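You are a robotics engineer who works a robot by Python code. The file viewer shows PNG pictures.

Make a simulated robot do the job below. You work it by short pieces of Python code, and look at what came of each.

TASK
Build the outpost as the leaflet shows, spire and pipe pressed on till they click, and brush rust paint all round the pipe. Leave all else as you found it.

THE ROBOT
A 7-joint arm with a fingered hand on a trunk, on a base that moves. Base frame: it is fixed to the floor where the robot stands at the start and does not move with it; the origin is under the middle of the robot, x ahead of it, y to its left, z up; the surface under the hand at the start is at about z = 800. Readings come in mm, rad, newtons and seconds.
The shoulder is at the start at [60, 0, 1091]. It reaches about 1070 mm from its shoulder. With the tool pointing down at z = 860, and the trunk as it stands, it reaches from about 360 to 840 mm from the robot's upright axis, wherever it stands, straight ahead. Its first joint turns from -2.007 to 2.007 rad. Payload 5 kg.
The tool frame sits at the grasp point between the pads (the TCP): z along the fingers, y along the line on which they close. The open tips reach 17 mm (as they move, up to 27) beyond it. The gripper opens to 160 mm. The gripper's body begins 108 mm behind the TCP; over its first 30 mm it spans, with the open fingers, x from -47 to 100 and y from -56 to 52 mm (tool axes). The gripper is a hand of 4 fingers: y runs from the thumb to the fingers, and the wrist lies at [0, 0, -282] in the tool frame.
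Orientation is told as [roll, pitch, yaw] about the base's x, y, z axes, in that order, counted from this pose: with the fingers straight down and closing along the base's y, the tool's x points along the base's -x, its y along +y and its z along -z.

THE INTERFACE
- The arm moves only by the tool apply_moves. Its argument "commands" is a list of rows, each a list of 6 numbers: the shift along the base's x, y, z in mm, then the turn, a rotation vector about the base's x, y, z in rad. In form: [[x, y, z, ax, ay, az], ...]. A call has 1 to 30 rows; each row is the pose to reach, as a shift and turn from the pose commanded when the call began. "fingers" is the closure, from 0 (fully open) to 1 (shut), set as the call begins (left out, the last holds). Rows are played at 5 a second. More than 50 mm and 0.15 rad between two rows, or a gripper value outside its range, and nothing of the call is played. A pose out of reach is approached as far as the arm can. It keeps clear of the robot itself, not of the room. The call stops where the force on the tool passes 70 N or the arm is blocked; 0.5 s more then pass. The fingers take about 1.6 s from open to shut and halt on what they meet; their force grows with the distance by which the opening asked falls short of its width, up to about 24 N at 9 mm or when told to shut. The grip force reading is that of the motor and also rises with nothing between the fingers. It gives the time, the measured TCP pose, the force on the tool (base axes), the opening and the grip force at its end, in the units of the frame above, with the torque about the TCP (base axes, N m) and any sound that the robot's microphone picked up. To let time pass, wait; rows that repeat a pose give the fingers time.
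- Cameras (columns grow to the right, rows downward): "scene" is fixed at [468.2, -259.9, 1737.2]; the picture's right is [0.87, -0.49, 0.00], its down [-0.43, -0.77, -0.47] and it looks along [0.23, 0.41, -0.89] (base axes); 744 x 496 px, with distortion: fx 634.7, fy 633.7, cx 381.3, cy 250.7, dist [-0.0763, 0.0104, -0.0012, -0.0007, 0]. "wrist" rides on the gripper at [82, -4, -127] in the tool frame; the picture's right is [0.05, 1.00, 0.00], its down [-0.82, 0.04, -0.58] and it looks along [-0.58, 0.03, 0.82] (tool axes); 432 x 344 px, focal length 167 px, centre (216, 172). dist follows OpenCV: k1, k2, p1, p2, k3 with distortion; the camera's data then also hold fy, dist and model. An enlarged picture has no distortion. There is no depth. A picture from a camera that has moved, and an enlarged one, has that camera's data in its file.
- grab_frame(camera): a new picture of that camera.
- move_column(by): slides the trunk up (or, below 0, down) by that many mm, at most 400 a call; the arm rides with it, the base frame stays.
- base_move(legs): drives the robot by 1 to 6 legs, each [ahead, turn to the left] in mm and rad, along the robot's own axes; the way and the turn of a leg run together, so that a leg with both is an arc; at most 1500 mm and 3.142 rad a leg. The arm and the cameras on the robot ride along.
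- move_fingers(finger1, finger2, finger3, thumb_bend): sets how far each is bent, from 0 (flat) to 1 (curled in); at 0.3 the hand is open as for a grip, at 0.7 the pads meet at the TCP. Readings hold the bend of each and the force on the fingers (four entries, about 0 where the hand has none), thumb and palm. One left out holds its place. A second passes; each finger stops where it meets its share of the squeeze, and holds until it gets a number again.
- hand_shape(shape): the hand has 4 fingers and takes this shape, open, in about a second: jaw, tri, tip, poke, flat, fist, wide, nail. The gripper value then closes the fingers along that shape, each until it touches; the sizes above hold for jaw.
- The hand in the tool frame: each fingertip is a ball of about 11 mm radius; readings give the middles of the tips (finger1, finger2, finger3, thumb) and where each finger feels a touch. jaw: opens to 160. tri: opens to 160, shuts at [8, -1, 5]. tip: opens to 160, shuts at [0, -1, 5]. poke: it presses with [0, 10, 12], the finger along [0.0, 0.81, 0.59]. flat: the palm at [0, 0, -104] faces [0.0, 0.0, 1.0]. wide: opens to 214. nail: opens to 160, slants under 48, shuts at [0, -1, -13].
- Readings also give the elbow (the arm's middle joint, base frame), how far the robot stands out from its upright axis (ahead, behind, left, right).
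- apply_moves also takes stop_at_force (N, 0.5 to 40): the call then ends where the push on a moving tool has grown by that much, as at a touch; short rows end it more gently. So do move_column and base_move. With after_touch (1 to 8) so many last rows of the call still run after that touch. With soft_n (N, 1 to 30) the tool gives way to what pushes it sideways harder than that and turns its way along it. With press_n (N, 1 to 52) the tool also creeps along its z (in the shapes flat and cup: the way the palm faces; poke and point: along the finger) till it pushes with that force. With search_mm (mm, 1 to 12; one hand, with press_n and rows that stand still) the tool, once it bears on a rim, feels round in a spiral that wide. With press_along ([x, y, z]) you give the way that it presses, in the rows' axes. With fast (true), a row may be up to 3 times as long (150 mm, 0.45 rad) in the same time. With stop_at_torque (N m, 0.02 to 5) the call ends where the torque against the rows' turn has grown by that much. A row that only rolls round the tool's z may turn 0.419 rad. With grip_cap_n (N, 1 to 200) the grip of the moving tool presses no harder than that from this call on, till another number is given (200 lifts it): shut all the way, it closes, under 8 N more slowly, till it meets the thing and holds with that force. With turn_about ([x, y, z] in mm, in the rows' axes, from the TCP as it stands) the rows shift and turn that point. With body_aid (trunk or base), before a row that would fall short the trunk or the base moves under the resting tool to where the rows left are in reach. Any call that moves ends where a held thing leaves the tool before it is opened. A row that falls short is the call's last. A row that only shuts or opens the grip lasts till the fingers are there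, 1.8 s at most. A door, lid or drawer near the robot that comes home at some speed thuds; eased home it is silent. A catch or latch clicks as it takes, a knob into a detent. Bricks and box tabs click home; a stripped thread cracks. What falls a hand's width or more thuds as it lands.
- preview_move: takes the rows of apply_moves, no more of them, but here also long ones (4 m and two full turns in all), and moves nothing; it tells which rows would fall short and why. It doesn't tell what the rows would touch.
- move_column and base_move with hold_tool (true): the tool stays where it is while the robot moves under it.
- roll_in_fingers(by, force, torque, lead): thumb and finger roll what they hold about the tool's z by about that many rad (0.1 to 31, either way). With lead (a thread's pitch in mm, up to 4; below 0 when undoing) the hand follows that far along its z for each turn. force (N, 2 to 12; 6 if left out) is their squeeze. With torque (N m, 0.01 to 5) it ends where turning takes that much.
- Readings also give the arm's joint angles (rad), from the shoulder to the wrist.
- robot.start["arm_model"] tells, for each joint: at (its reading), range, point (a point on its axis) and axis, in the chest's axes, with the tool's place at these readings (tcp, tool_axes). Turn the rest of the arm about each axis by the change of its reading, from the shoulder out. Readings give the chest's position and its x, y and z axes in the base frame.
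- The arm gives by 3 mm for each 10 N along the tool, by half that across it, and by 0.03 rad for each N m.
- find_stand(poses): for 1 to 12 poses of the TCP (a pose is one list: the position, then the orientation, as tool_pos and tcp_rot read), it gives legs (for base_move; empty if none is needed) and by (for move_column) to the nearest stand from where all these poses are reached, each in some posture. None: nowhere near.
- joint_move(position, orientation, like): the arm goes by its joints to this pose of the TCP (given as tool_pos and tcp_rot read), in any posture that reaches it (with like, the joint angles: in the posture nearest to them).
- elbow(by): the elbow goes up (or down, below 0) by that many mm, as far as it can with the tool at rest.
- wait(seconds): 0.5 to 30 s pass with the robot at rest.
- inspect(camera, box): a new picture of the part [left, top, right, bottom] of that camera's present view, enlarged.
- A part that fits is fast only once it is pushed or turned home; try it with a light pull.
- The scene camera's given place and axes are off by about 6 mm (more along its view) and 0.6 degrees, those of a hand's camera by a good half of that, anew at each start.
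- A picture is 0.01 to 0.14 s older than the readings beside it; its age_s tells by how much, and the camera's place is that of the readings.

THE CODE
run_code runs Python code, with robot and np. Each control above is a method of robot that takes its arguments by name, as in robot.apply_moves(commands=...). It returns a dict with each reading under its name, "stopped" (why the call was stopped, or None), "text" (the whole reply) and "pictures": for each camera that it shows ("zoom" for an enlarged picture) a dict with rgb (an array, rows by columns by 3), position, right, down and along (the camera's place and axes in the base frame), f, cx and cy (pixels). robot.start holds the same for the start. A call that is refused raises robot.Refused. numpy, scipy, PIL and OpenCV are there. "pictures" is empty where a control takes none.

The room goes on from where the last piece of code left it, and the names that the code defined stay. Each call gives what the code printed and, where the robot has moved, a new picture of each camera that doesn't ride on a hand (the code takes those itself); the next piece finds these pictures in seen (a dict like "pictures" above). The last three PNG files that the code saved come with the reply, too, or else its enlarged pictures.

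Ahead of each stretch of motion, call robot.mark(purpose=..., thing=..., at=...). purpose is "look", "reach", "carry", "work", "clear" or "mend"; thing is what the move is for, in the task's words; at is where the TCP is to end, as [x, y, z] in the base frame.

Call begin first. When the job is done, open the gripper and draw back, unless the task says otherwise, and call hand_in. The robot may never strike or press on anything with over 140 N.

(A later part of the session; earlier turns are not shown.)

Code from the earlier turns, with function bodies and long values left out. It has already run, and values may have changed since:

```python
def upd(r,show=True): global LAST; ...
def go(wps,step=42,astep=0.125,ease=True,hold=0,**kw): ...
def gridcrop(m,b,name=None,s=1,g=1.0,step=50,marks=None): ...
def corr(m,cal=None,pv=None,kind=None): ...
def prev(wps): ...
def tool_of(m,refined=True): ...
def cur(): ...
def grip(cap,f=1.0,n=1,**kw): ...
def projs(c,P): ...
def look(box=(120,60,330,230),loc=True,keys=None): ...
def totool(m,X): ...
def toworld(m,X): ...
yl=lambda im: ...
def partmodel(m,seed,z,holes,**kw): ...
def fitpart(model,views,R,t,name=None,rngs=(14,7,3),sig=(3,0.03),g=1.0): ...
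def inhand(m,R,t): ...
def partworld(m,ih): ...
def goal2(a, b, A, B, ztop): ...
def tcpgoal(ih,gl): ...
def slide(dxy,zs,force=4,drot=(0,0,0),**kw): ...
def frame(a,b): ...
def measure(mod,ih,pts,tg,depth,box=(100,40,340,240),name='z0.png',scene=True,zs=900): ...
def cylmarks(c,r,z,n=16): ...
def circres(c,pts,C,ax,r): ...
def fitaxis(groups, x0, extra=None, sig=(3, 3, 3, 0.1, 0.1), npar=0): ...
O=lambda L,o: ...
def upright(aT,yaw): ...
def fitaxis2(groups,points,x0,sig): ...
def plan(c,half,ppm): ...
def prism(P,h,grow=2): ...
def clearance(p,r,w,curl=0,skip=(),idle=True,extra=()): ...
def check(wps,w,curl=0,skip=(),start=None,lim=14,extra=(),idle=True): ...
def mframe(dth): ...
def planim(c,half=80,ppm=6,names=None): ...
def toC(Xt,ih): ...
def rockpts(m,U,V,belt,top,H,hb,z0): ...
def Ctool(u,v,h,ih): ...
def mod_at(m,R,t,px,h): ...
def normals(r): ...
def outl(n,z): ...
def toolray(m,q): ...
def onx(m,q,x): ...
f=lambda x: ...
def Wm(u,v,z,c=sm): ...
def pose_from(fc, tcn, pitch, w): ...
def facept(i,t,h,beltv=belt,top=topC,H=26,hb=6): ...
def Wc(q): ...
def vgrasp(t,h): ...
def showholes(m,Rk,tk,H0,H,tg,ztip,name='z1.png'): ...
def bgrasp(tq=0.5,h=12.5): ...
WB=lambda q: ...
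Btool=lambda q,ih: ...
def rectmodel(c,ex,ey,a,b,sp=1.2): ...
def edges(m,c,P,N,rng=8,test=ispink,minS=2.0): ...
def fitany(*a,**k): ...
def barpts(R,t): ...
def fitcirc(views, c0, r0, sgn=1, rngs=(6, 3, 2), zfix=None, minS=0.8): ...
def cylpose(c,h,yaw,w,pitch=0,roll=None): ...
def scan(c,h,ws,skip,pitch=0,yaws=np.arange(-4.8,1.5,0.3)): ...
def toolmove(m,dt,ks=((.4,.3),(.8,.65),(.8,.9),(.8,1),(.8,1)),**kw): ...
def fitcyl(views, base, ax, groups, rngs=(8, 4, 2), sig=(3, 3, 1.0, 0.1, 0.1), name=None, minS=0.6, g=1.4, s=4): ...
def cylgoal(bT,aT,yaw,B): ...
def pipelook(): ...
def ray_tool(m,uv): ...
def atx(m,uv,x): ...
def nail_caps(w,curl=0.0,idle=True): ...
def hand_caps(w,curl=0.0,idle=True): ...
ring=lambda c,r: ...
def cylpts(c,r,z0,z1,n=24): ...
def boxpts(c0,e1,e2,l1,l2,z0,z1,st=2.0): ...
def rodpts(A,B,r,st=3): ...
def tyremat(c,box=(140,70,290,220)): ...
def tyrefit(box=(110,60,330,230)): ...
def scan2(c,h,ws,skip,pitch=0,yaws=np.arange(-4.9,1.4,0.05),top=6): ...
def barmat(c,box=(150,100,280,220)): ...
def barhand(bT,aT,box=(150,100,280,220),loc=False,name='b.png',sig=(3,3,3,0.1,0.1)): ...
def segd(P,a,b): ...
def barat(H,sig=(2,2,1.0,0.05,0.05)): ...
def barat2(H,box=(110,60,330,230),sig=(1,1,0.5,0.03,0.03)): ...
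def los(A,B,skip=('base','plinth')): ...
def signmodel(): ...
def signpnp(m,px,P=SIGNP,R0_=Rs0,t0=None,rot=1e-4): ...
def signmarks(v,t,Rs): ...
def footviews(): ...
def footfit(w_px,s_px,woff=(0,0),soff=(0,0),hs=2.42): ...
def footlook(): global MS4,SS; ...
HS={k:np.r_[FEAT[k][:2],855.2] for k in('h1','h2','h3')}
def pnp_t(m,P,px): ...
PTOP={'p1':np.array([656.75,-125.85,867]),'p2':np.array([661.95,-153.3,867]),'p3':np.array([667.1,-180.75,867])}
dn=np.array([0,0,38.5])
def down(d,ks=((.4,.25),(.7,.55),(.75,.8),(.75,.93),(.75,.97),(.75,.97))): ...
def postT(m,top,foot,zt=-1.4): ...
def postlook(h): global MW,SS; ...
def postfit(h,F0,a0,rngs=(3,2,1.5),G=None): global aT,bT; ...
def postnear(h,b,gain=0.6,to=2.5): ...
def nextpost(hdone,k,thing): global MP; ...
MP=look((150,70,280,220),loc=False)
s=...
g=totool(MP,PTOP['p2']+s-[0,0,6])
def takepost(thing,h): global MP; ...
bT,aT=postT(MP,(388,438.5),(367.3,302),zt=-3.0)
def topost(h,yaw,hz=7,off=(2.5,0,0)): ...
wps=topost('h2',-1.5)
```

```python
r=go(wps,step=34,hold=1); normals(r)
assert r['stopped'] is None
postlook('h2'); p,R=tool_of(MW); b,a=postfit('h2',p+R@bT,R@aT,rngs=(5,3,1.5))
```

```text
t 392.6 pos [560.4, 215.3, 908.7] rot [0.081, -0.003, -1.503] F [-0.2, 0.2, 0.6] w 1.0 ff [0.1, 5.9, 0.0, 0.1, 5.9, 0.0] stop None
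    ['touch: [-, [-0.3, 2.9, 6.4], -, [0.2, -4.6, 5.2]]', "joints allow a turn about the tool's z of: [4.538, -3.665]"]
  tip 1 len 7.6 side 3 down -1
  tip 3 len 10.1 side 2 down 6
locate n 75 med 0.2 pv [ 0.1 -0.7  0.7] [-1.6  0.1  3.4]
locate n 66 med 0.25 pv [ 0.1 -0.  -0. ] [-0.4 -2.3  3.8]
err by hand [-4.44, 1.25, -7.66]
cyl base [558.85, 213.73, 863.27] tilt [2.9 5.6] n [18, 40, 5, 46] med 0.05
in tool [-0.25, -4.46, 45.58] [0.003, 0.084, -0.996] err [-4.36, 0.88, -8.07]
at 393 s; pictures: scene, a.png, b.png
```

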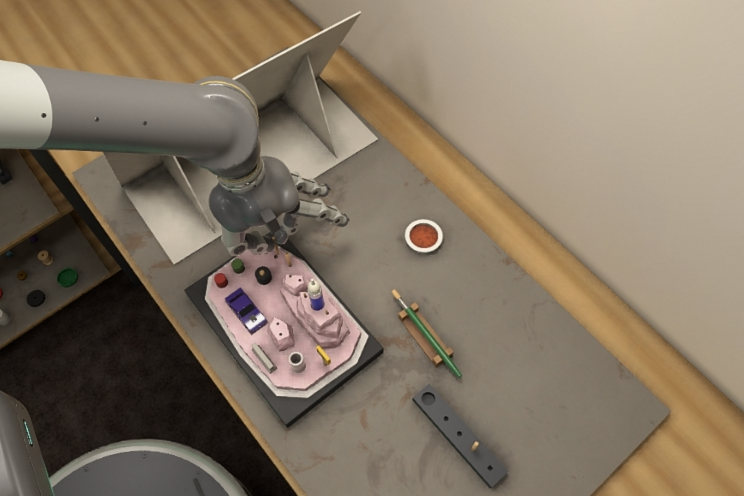

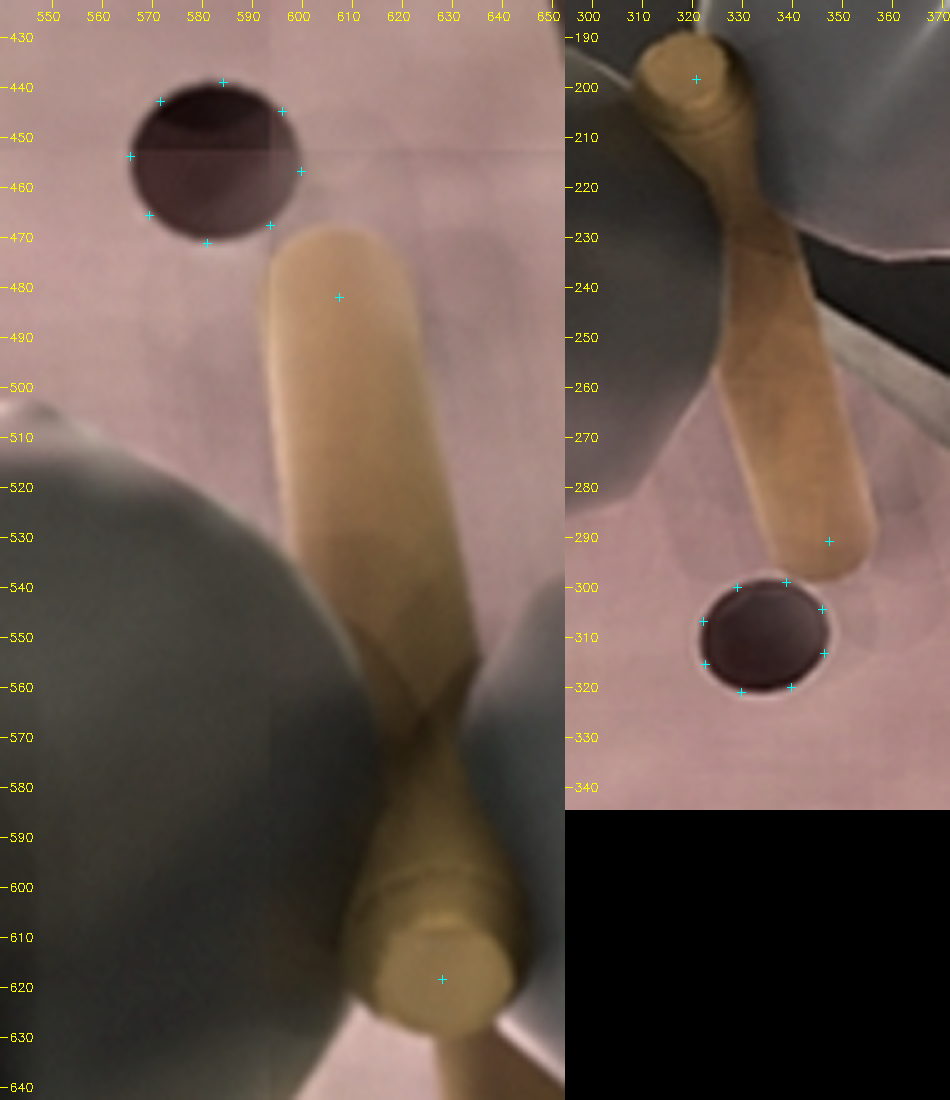

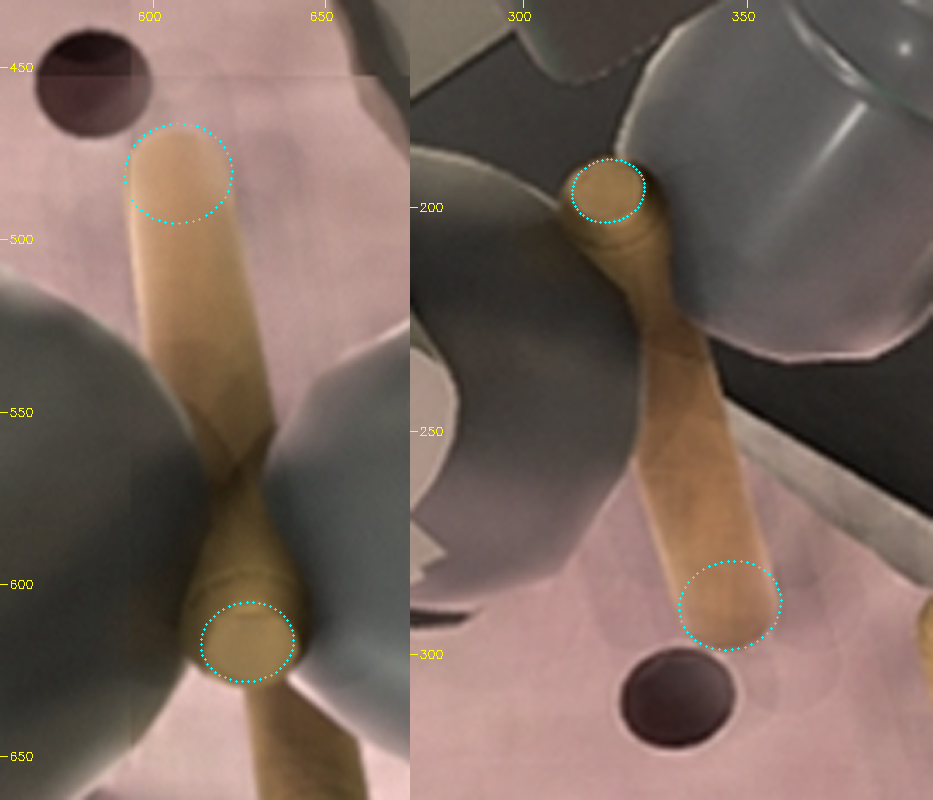

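```python
b,a=postnear('h2',b,gain=0.75,to=2.8)
```

```text
t 393.5 pos [556.8, 217.7, 903.6] rot [0.081, -0.003, -1.503] F [-1.1, 0.0, -0.1] w 1.0 ff [0.0, 5.9, 0.0, 0.0, 5.9, 0.0] stop None
    ['touch: [-, [0.3, 2.2, 6.0], -, [0.1, -4.2, 5.0]]', "joints allow a turn about the tool's z of: [4.538, -3.665]"]
locate n 65 med 0.18 pv [-0.3 -0.3  0.2] [-0.9  3.2  3.3]
locate n 58 med 0.26 pv [ 0.1  0.  -0.1] [-0.4 -2.2  3.7]
err by hand [0.35, -0.71, -3.5]
cyl base [554.03, 215.32, 858.96] tilt [6.  7.5] n [19, 36, 18, 45] med 0.05
in tool [-0.25, -4.55, 45.31] [0.006, 0.086, -0.996] err [0.46, -0.71, -3.76]
at 394 s; pictures: scene, a.png, b.png
```

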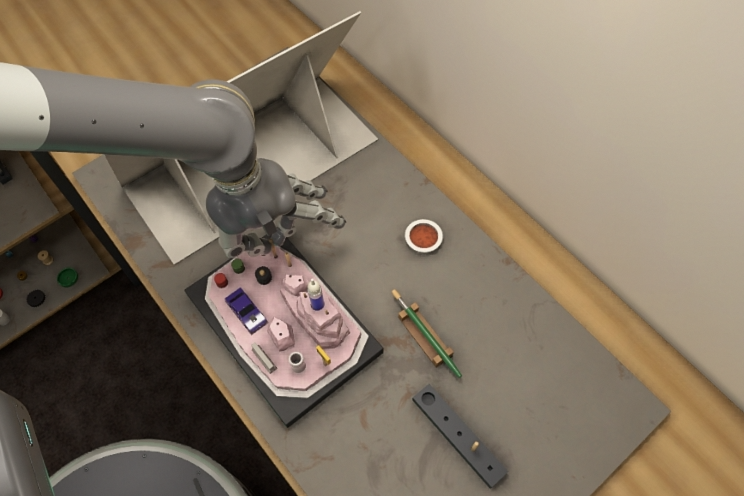

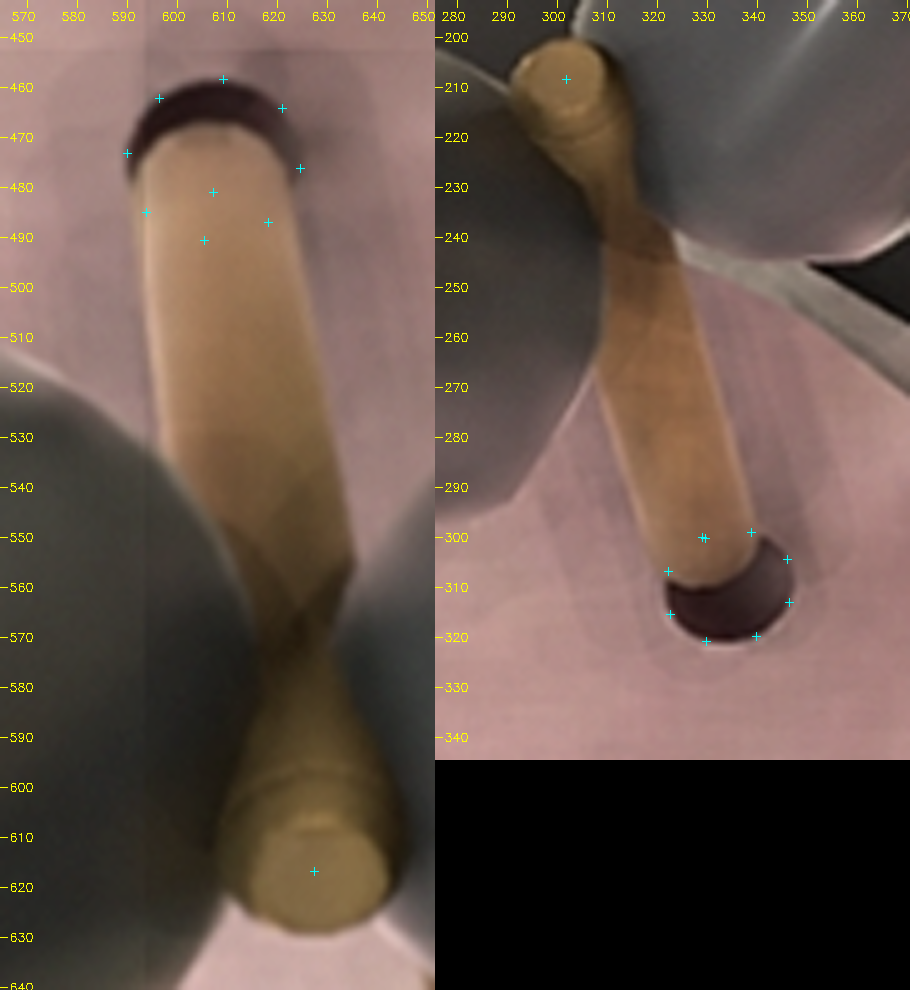

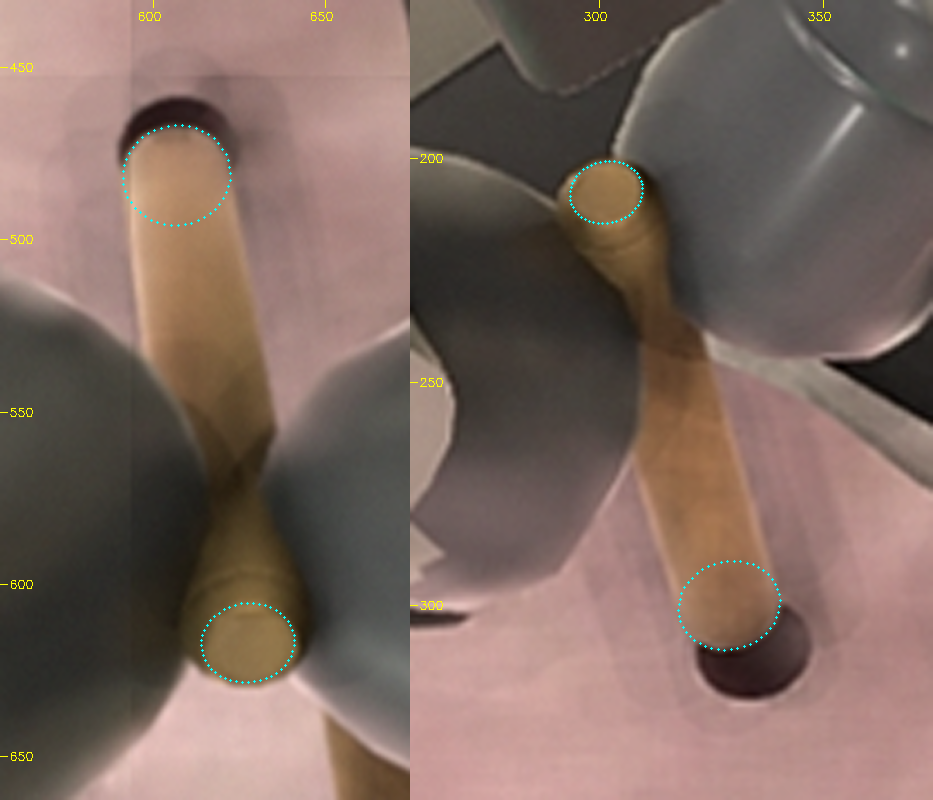

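```python
rows=[[-0.1,-0.5,-1.3,0,0,0]]+[[-0.2,-0.9,-z,0,0,0] for z in(2.6,3.8,5,7,9.5,12,14.5,16)]
r=upd(robot.apply_moves(commands=rows,stop_at_force=2.5)); normals(r)
postlook('h2')
```

```text
t 396.1 pos [555.7, 216.8, 889.6] rot [0.081, -0.003, -1.503] F [0.3, 0.7, 0.9] w 1.0 ff [0.0, 6.2, 0.0, 0.0, 6.3, 0.0] stop stopped in row 9: the force on the tool changed by as much as was asked; the commanded pose now lies on the row's line, as far along as the tool got
    ['touch: [-, [-0.6, 2.5, 6.5], -, [0.0, -3.0, 5.1]]', "joints allow a turn about the tool's z of: [4.538, -3.665]", "stopped in row 9: the force on the tool changed by as much as was asked; the commanded pose now lies on the row's line, as far along as the tool got"]
  tip 1 len 7.0 side 2 down -4
  tip 3 len 11.6 side 0 down 5
locate n 60 med 0.24 pv [ 0.2 -0.1  0.5] [-0.5  0.   2.7]
locate n 43 med 0.19 pv [ 0.1 -0.   0. ] [-0.4 -2.4  4.1]
err by hand [-0.2, -0.1, 10.68]
at 396 s; pictures: scene, a.png
```

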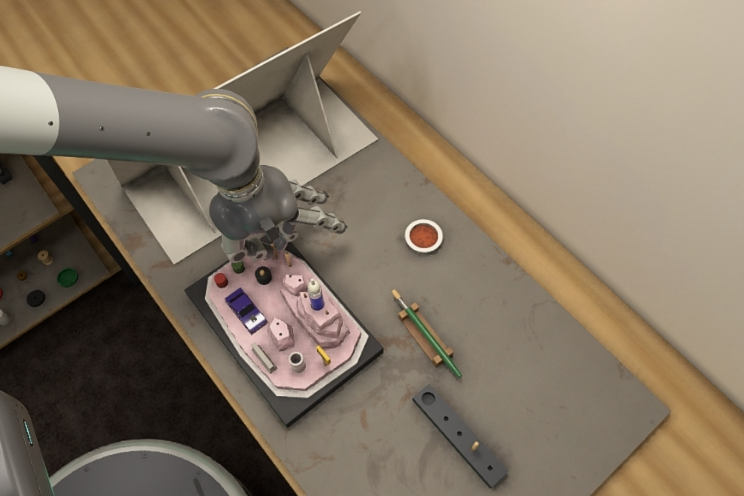

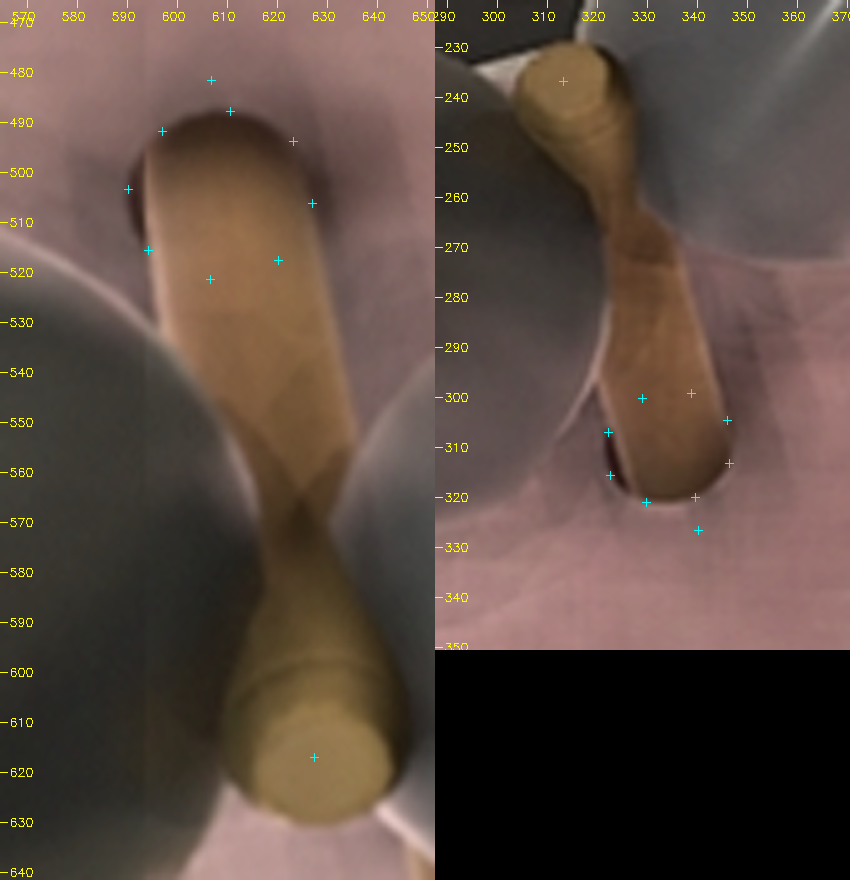

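```python
nextpost('h2','p3',('second post','third post'))
```

```text
t 397.6 pos [555.8, 216.8, 889.2] rot [0.081, -0.003, -1.503] F [0.1, 0.0, 0.5] w 18.2 ff [0.0, 0.0, 0.1, 0.1, 0.1, 0.0] stop None
    ['mean force: [-0.11, 0.15, 0.72]', "joints allow a turn about the tool's z of: [4.538, -3.665]"]
[[30.0, 115.8, -6.8], [-0.2, 19.9, 5.6], [-29.7, 121.9, -13.2], [-0.3, -21.0, 4.0]]
clear: {'h2': (4.3, 'thtip', [555, 215, 897]), 'post3': (4.5, 'thtip', [668, -180, 874]), 'tyre2': (11.7, 'thnail', [555, 215, 897]), 'h3': (12.6, 'f2tip', [555, 215, 897]), 'tpost': (14.7, 'thtip', [555, 215, 897]), 'rack': (16.6, 'thnail', [668, -180, 866]), 'tyre1': (17.1, 'thnail', [555, 215, 897]), 'base': (21.2, 'thnail', [555, 215, 897])}
t 401.7 pos [669.1, -177.9, 890.8] rot [0.088, -0.002, -1.39] F [0.5, -0.2, 0.5] w 18.2 ff [0.0, 0.1, 0.1, 0.1, 0.0, 0.0] stop None
    ["joints allow a turn about the tool's z of: [5.411, -2.618]"]
[[29.4, 125.0, -14.4], [-0.2, 19.9, 5.6], [-29.2, 124.7, -14.8], [-0.3, -21.0, 4.0]]
at 402 s; pictures: scene, a.png
```

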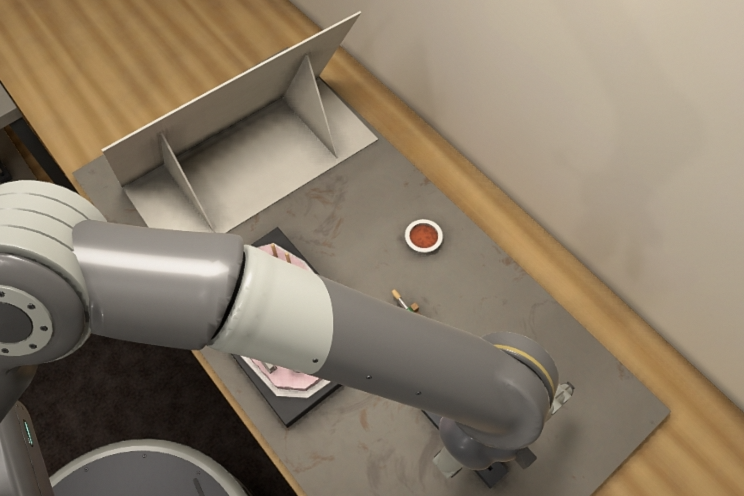

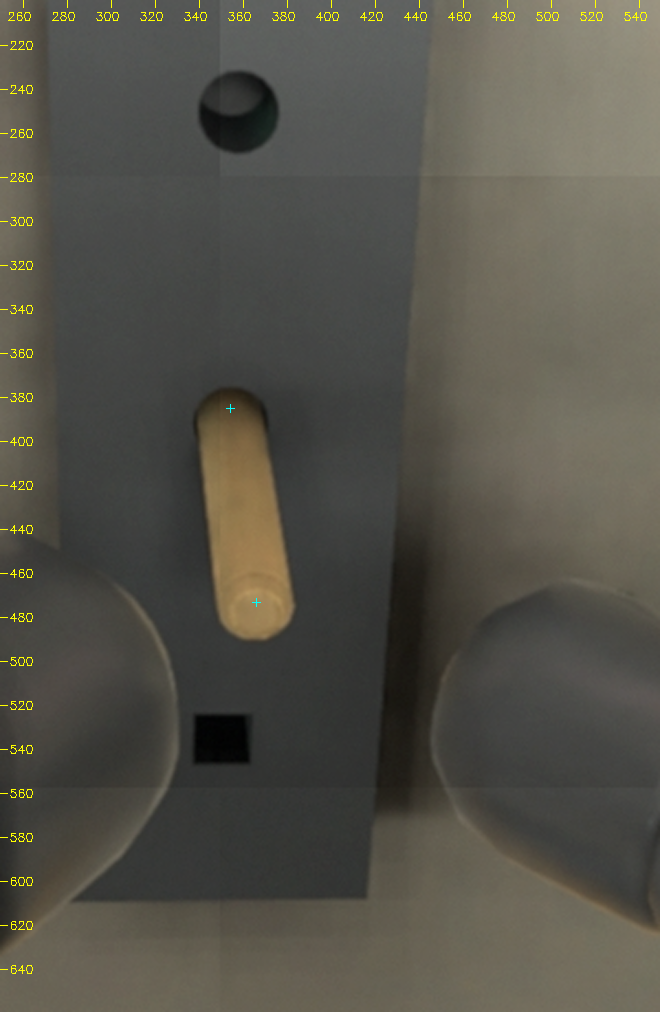

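```python
RSQ=np.array([673.7,-214.3,828.5])
s=pnp_t(MP,[PTOP['p2']-dn,PTOP['p3'],PTOP['p3']-dn,RSQ],[(358,250),(366.3,477.5),(354.3,391.5),(350.5,535.3)])
g=totool(MP,PTOP['p3']+s-[0,0,6]); print(g)
p,R=tool_of(MP); d=R@(g-np.array([-0.4,-0.8,4.5])); print(d); d[0]-=0.8; d[1]=d[1]/0.75-0.6
r=down(d)
MP=look((150,70,280,220),loc=False); gridcrop(MP,[280,220,500,720],'a.png',2.1,1.2,20,marks=projs(corr(MP),[toworld(MP,[-0.4,-0.6+.085*6,-1.5])]))
```

```text
shift [0.3, -1.31, -0.53] rms 0.76
[-2.3 -4.6 31.3]
[ -1.1  -2.1 -27. ]
t 403.3 pos [666.6, -183.1, 866.3] rot [0.086, -0.002, -1.39] F [-0.1, 0.7, -0.8] w 18.2 ff [0.0, 0.0, 0.1, 0.0, 0.0, 0.0] stop None
    ["joints allow a turn about the tool's z of: [5.411, -2.618]"]
at 403 s; pictures: scene, a.png
```

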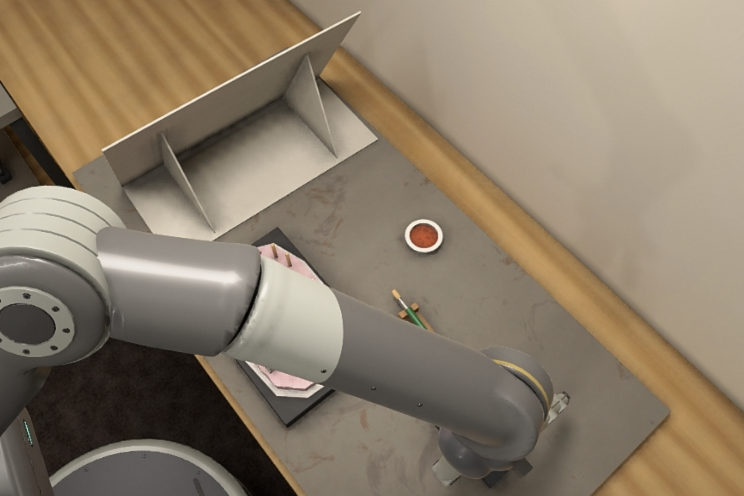

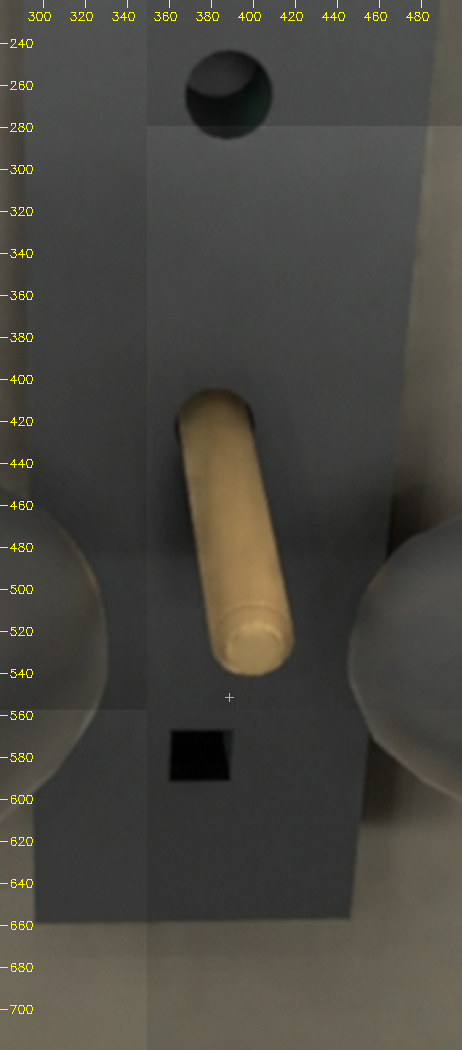

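```python
s=pnp_t(MP,[PTOP['p2']-dn,PTOP['p3'],PTOP['p3']-dn,RSQ],[(388.5,264.3),(400.5,528),(381.7,422),(374.8,579.3)])
g=totool(MP,PTOP['p3']+s-[0,0,6]); print(np.round(g,2))
p,R=tool_of(MP); d=R@(g-np.array([-0.4,-0.7,4.5])); print(d)
c=[float(d[0]*0.4),float(d[1]*0.5),float(d[2]*0.6)]
r=upd(robot.apply_moves(commands=[[x*0.6 for x in c]+[0,0,0],c+[0,0,0],c+[0,0,0]]))
MP=look((150,70,280,220),loc=False); gridcrop(MP,[280,220,500,720],'a.png',2.1,1.2,20,marks=projs(corr(MP),[toworld(MP,[-0.4,-0.6+.085*6,-1.5])]))
```

```text
shift [-1.93, -0.97, 0.11] rms 0.77
[2.4 1.  6.6]
[ 1.4  3.1 -1.9]
t 404.0 pos [667.7, -182.8, 865.2] rot [0.086, -0.002, -1.39] F [0.4, 0.1, 0.3] w 18.2 ff [0.1, 0.1, 0.1, 0.0, 0.1, 0.0] stop None
    ["joints allow a turn about the tool's z of: [5.411, -2.618]"]
at 404 s; pictures: scene, a.png
```

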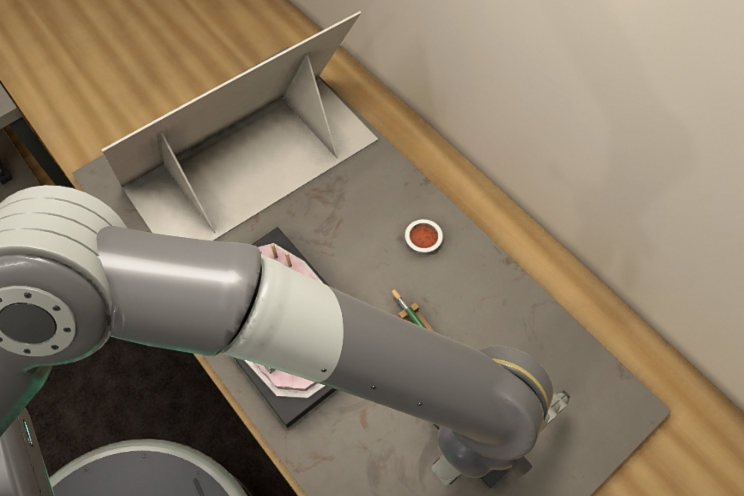

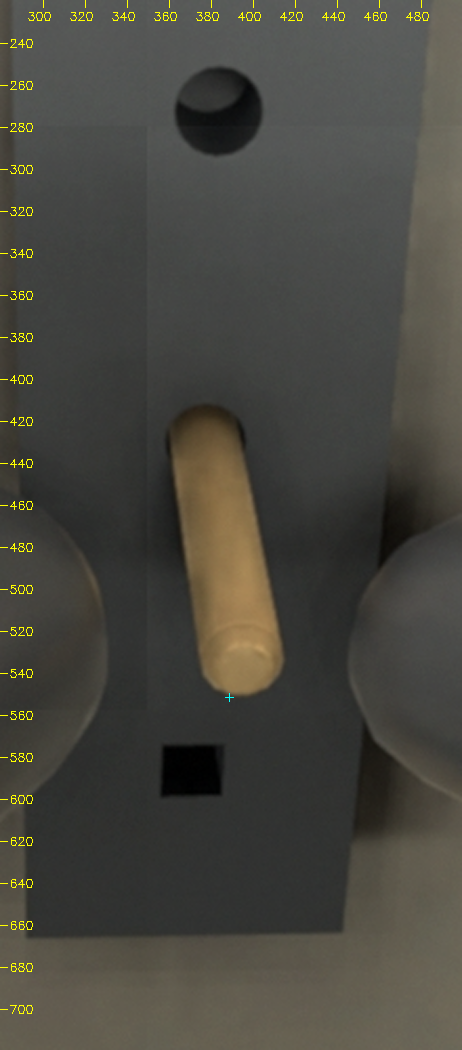

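```python
s=pnp_t(MP,[PTOP['p2']-dn,PTOP['p3'],PTOP['p3']-dn,RSQ],[(384,272),(395.3,537.3),(377.5,429.3),(371,586.3)])
g=totool(MP,PTOP['p3']+s-[0,0,6]); print(np.round(g,2))
p,R=tool_of(MP); d=R@(g-np.array([-0.3,-0.5,4.7])); print(d)
c=[float(d[0]*0.6),float(d[1]*0.8),float(d[2]*0.6)]
r=upd(robot.apply_moves(commands=[[x*0.6 for x in c]+[0,0,0],c+[0,0,0],c+[0,0,0]]))
MP=look((150,70,280,220),loc=False); gridcrop(MP,[280,220,500,720],'a.png',2.1,1.2,20,marks=projs(corr(MP),[toworld(MP,[-0.4,-0.6+.085*6,-1.5])]))
```

```text
shift [-0.24, -1.17, -0.42] rms 0.83
[1.5 0.3 5.4]
[ 0.5  1.9 -0.6]
t 404.7 pos [668.3, -178.9, 864.3] rot [0.086, -0.002, -1.39] F [-1.3, -0.6, 0.9] w 18.2 ff [0.0, 0.1, 0.1, 0.1, 0.0, 0.0] stop None
    ["joints allow a turn about the tool's z of: [5.411, -2.618]"]
at 405 s; pictures: scene, a.png
```

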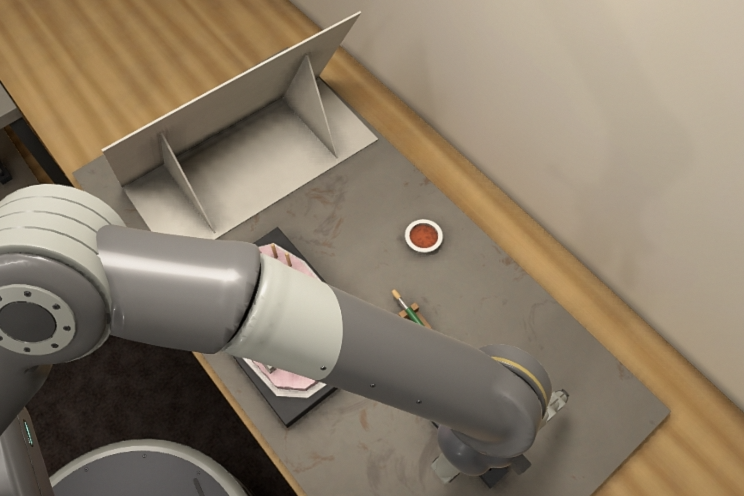

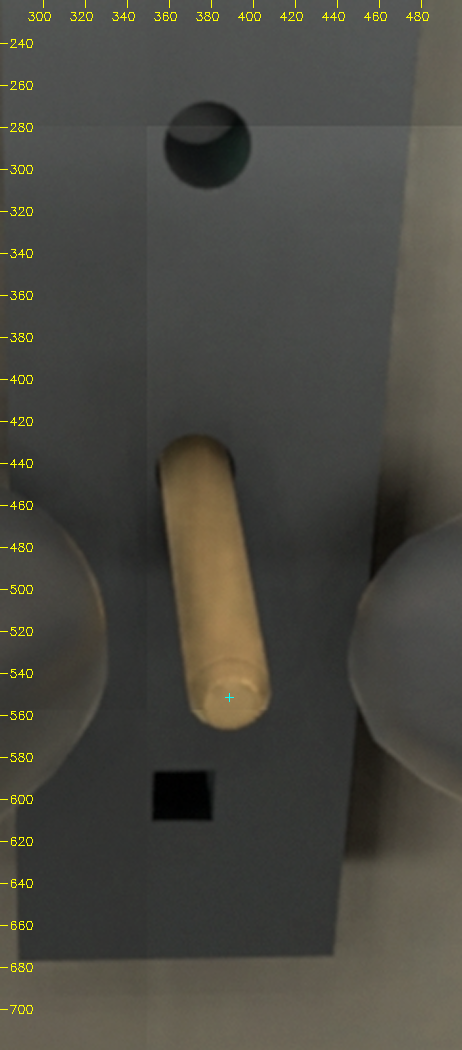

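```python
s=pnp_t(MP,[PTOP['p2']-dn,PTOP['p3'],PTOP['p3']-dn,RSQ],[(378.5,288.3),(389.5,554),(372.5,443.8),(366.5,598.3)])
g=totool(MP,PTOP['p3']+s-[0,0,6]); print(np.round(g,2))
if abs(g[0]+0.4)<1.1 and abs(g[1]+0.5)<1.2: takepost('third post','h1')
```

```text
shift [0.23, -0.25, -0.79] rms 0.83
[-1.1 -0.5  4.7]
t 406.2 pos [668.3, -179.0, 864.3] rot [0.086, -0.002, -1.39] F [0.0, 0.5, 0.7] w 2.7 ff [0.1, 5.5, 0.0, 0.0, 5.6, 0.0] stop None
    ['mean force: [0.11, 0.02, -0.01]', 'touch: [-, [-0.4, 3.2, 5.1], -, [-1.6, -2.2, 5.5]]', "joints allow a turn about the tool's z of: [5.411, -2.618]"]
   grip 6.6 [[30.2, 115.1, -8.0], [-0.1, 12.1, 6.1], [-30.1, 112.2, -4.0], [-0.3, -13.2, 4.2]] [0.11, 0.69, 0.12, 0.69]
  tip 1 len 9.0 side -2 down -6
  tip 3 len 11.2 side -7 down 7
t 407.6 pos [668.9, -179.0, 886.9] rot [0.088, -0.002, -1.39] F [-0.4, -0.3, -0.6] w 2.5 ff [0.0, 5.5, 0.0, 0.0, 5.5, 0.0] stop None
    ['touch: [-, [-1.3, 5.1, 4.7], -, [-1.1, -2.2, 5.2]]', "joints allow a turn about the tool's z of: [5.411, -2.618]"]
  tip 1 len 7.2 side -10 down -11
  tip 3 len 11.1 side -4 down 5
[[29.7, 95.4, 4.8], [-0.1, 12.1, 6.1], [-29.8, 94.0, 5.3], [-0.3, -13.2, 4.2]]
at 408 s; pictures: scene, a.png
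```

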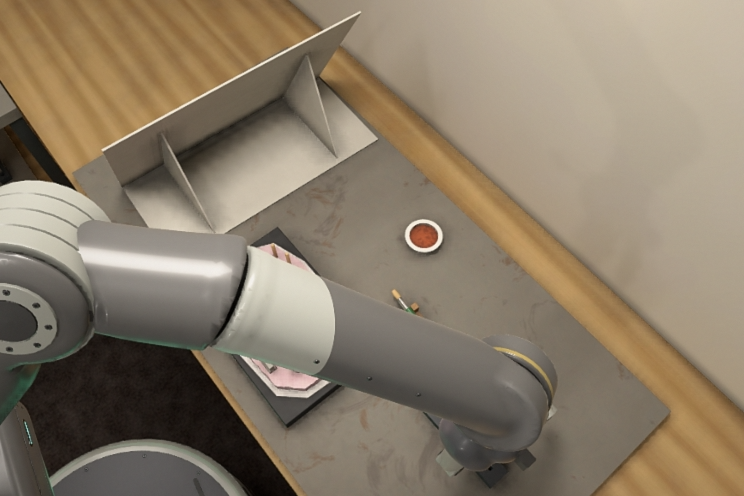

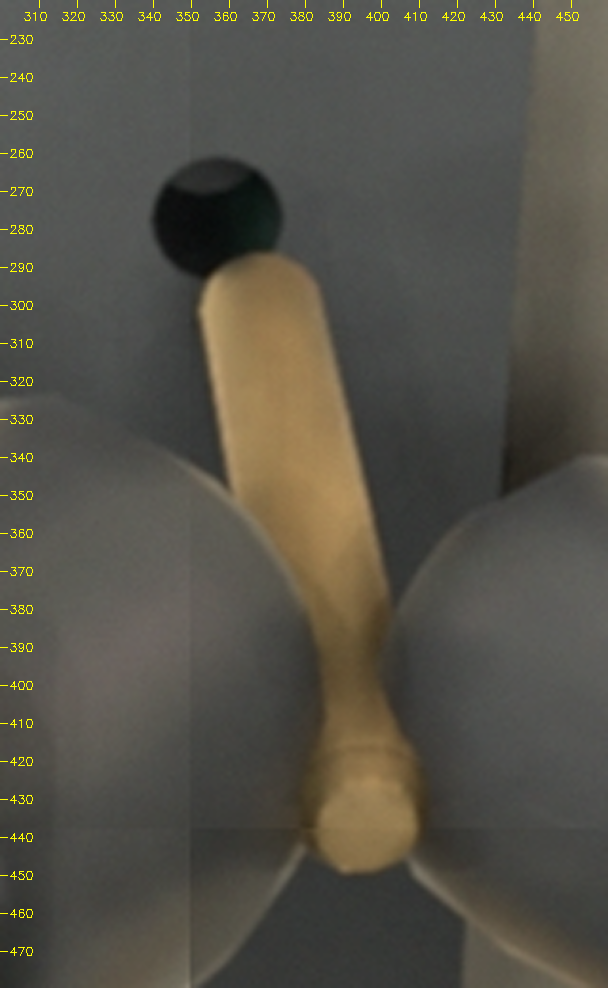

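```python
bT,aT=postT(MP,(396.5,437),(368.5,301.3),zt=-1.5)
wps=topost('h1',-1.33,off=(1.5,0,0))
p_,r_=wps[-1]; print({n:(round(v[0],1),v[1]) for n,v in clearance(p_-[1.5,0,18],r_,17,0).items() if v[0]<15})
```

```text
top [-1.24, 1.12, -1.5] foot [-1.1, -4.24, 47.39] axis [-0.003, 0.109, -0.994]
[535.  234.2 909.8] (np.float64(0.10927649722465402), np.float64(-0.0028425433919005098), -1.33)
clear: {'base': (7.1, 'post', [535, 234, 910]), 'h2': (12.9, 'f2tip', [535, 234, 910]), 'rack': (18.9, 'post', [670, -179, 895])}
every row is in reach
{'green': (np.float64(4.6), 'thtip'), 'h2': (np.float64(10.2), 'f2tip')}
at 408 s; pictures: scene
```

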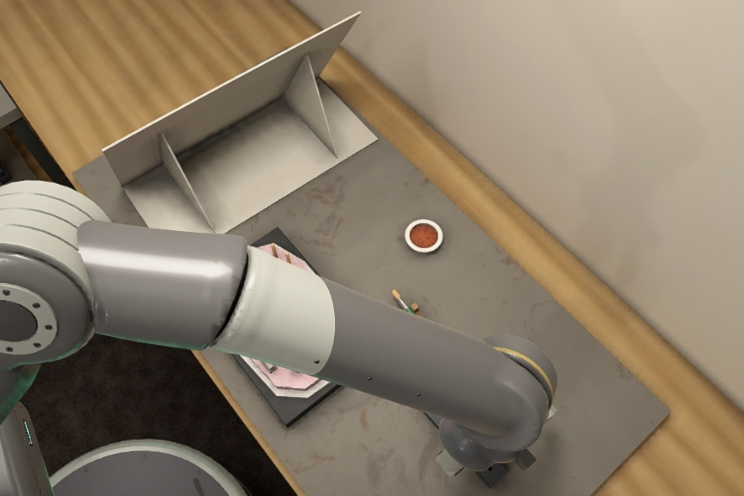

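```python
r=go(wps,step=36,hold=1); normals(r)
assert r['stopped'] is None
postlook('h1'); p,R=tool_of(MW); b,a=postfit('h1',p+R@bT,R@aT,rngs=(5,3,1.5))
```

```text
t 412.1 pos [534.0, 235.6, 910.8] rot [0.111, -0.01, -1.328] F [-0.8, -0.3, -0.7] w 2.3 ff [0.0, 5.3, 0.1, 0.0, 5.4, 0.1] stop None
    ['touch: [-, [-0.9, 4.5, 5.3], -, [-0.9, -2.0, 4.9]]', "joints allow a turn about the tool's z of: [4.712, -3.491]"]
  tip 1 len 7.7 side -6 down -6
  tip 3 len 11.2 side -3 down 4
locate n 47 med 0.14 pv [-0.   0.1  0.3] [-0.1  0.2  5.4]
locate n 80 med 0.23 pv [ 0.1 -0.   0. ] [-0.4 -2.3  3.9]
err by hand [0.99, 0.8, -8.12]
cyl base [533.66, 232.68, 863.6] tilt [-3.2  8.3] n [19, 37, 14, 44] med 0.04
in tool [-0.88, -4.25, 47.1] [-0.0, 0.107, -0.994] err [1.08, 0.6, -8.4]
at 412 s; pictures: scene, a.png, b.png
```

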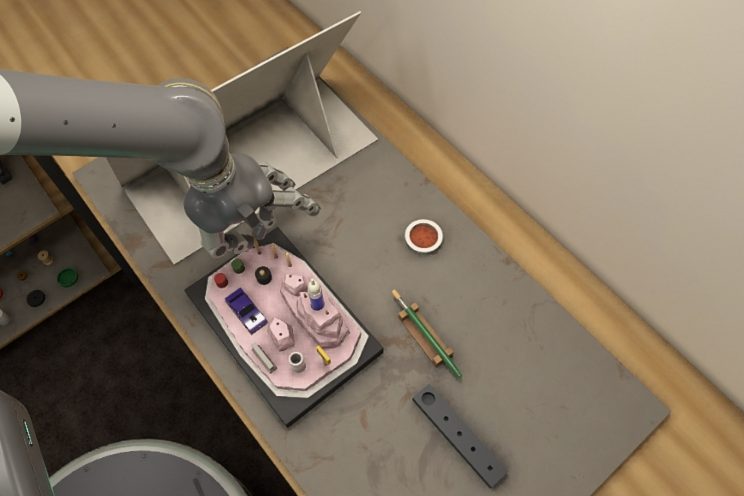

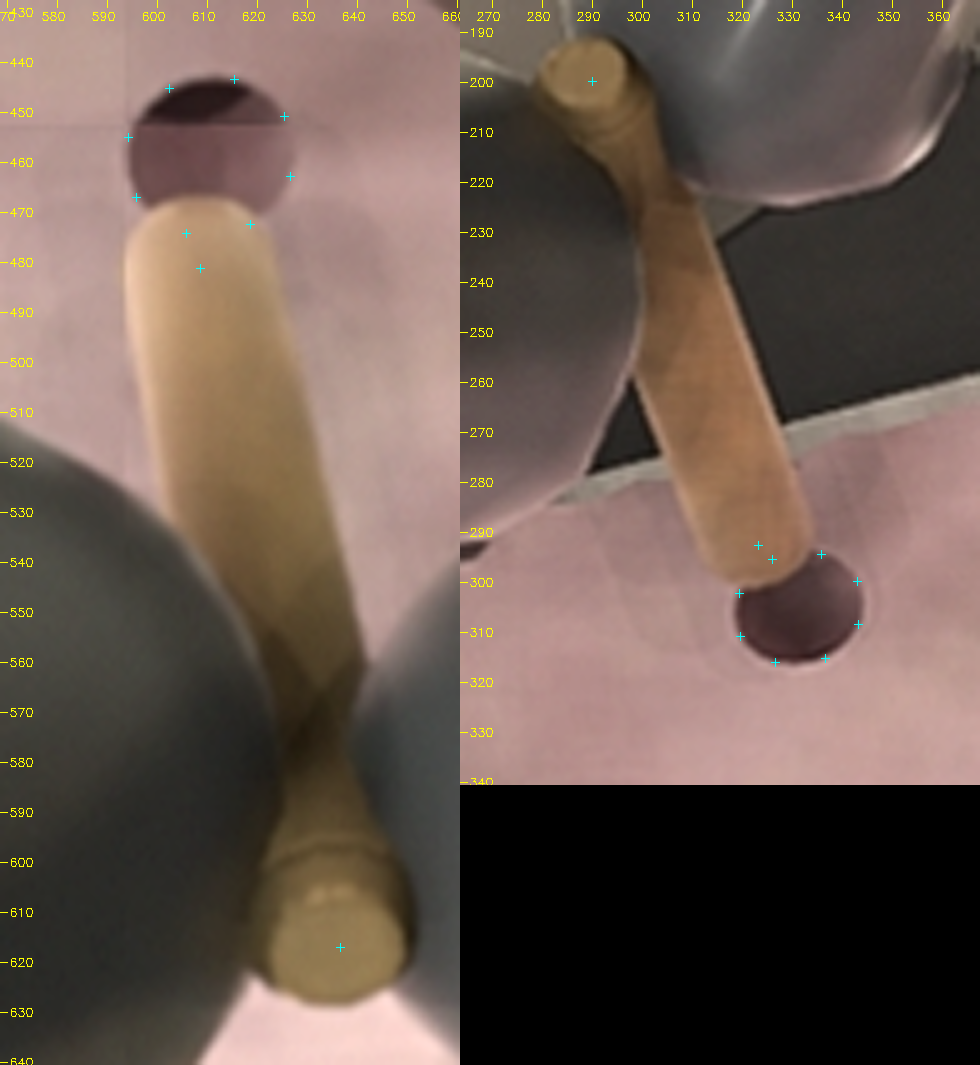

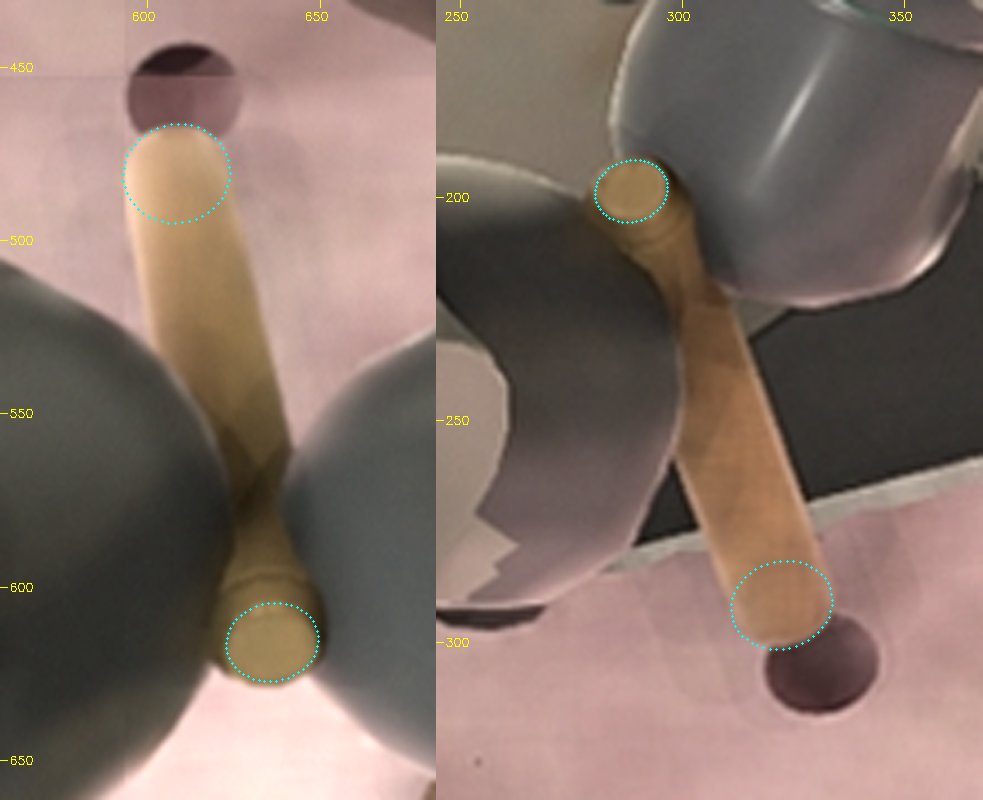

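```python
b,a=postnear('h1',b,gain=0.1,to=2.5)
```

```text
t 413.0 pos [534.9, 234.6, 904.2] rot [0.109, -0.01, -1.328] F [-0.3, -0.1, 0.7] w 2.3 ff [0.1, 5.4, 0.0, 0.1, 5.5, 0.1] stop None
    ['touch: [-, [-1.2, 4.4, 4.9], -, [-1.5, -2.4, 4.8]]', "joints allow a turn about the tool's z of: [4.712, -3.491]"]
locate n 50 med 0.36 pv [-0.  -0.4  1.1] [-0.6  0.2  3.6]
locate n 75 med 0.23 pv [ 0.  -0.1  0.1] [-0.4 -2.2  3.6]
err by hand [-0.03, 0.48, -2.42]
cyl base [534.77, 232.58, 857.25] tilt [-3.9  6.9] n [18, 36, 14, 47] med 0.06
in tool [-1.08, -4.34, 47.46] [-0.001, 0.107, -0.994] err [-0.03, 0.69, -2.05]
at 413 s; pictures: scene, a.png, b.png
```

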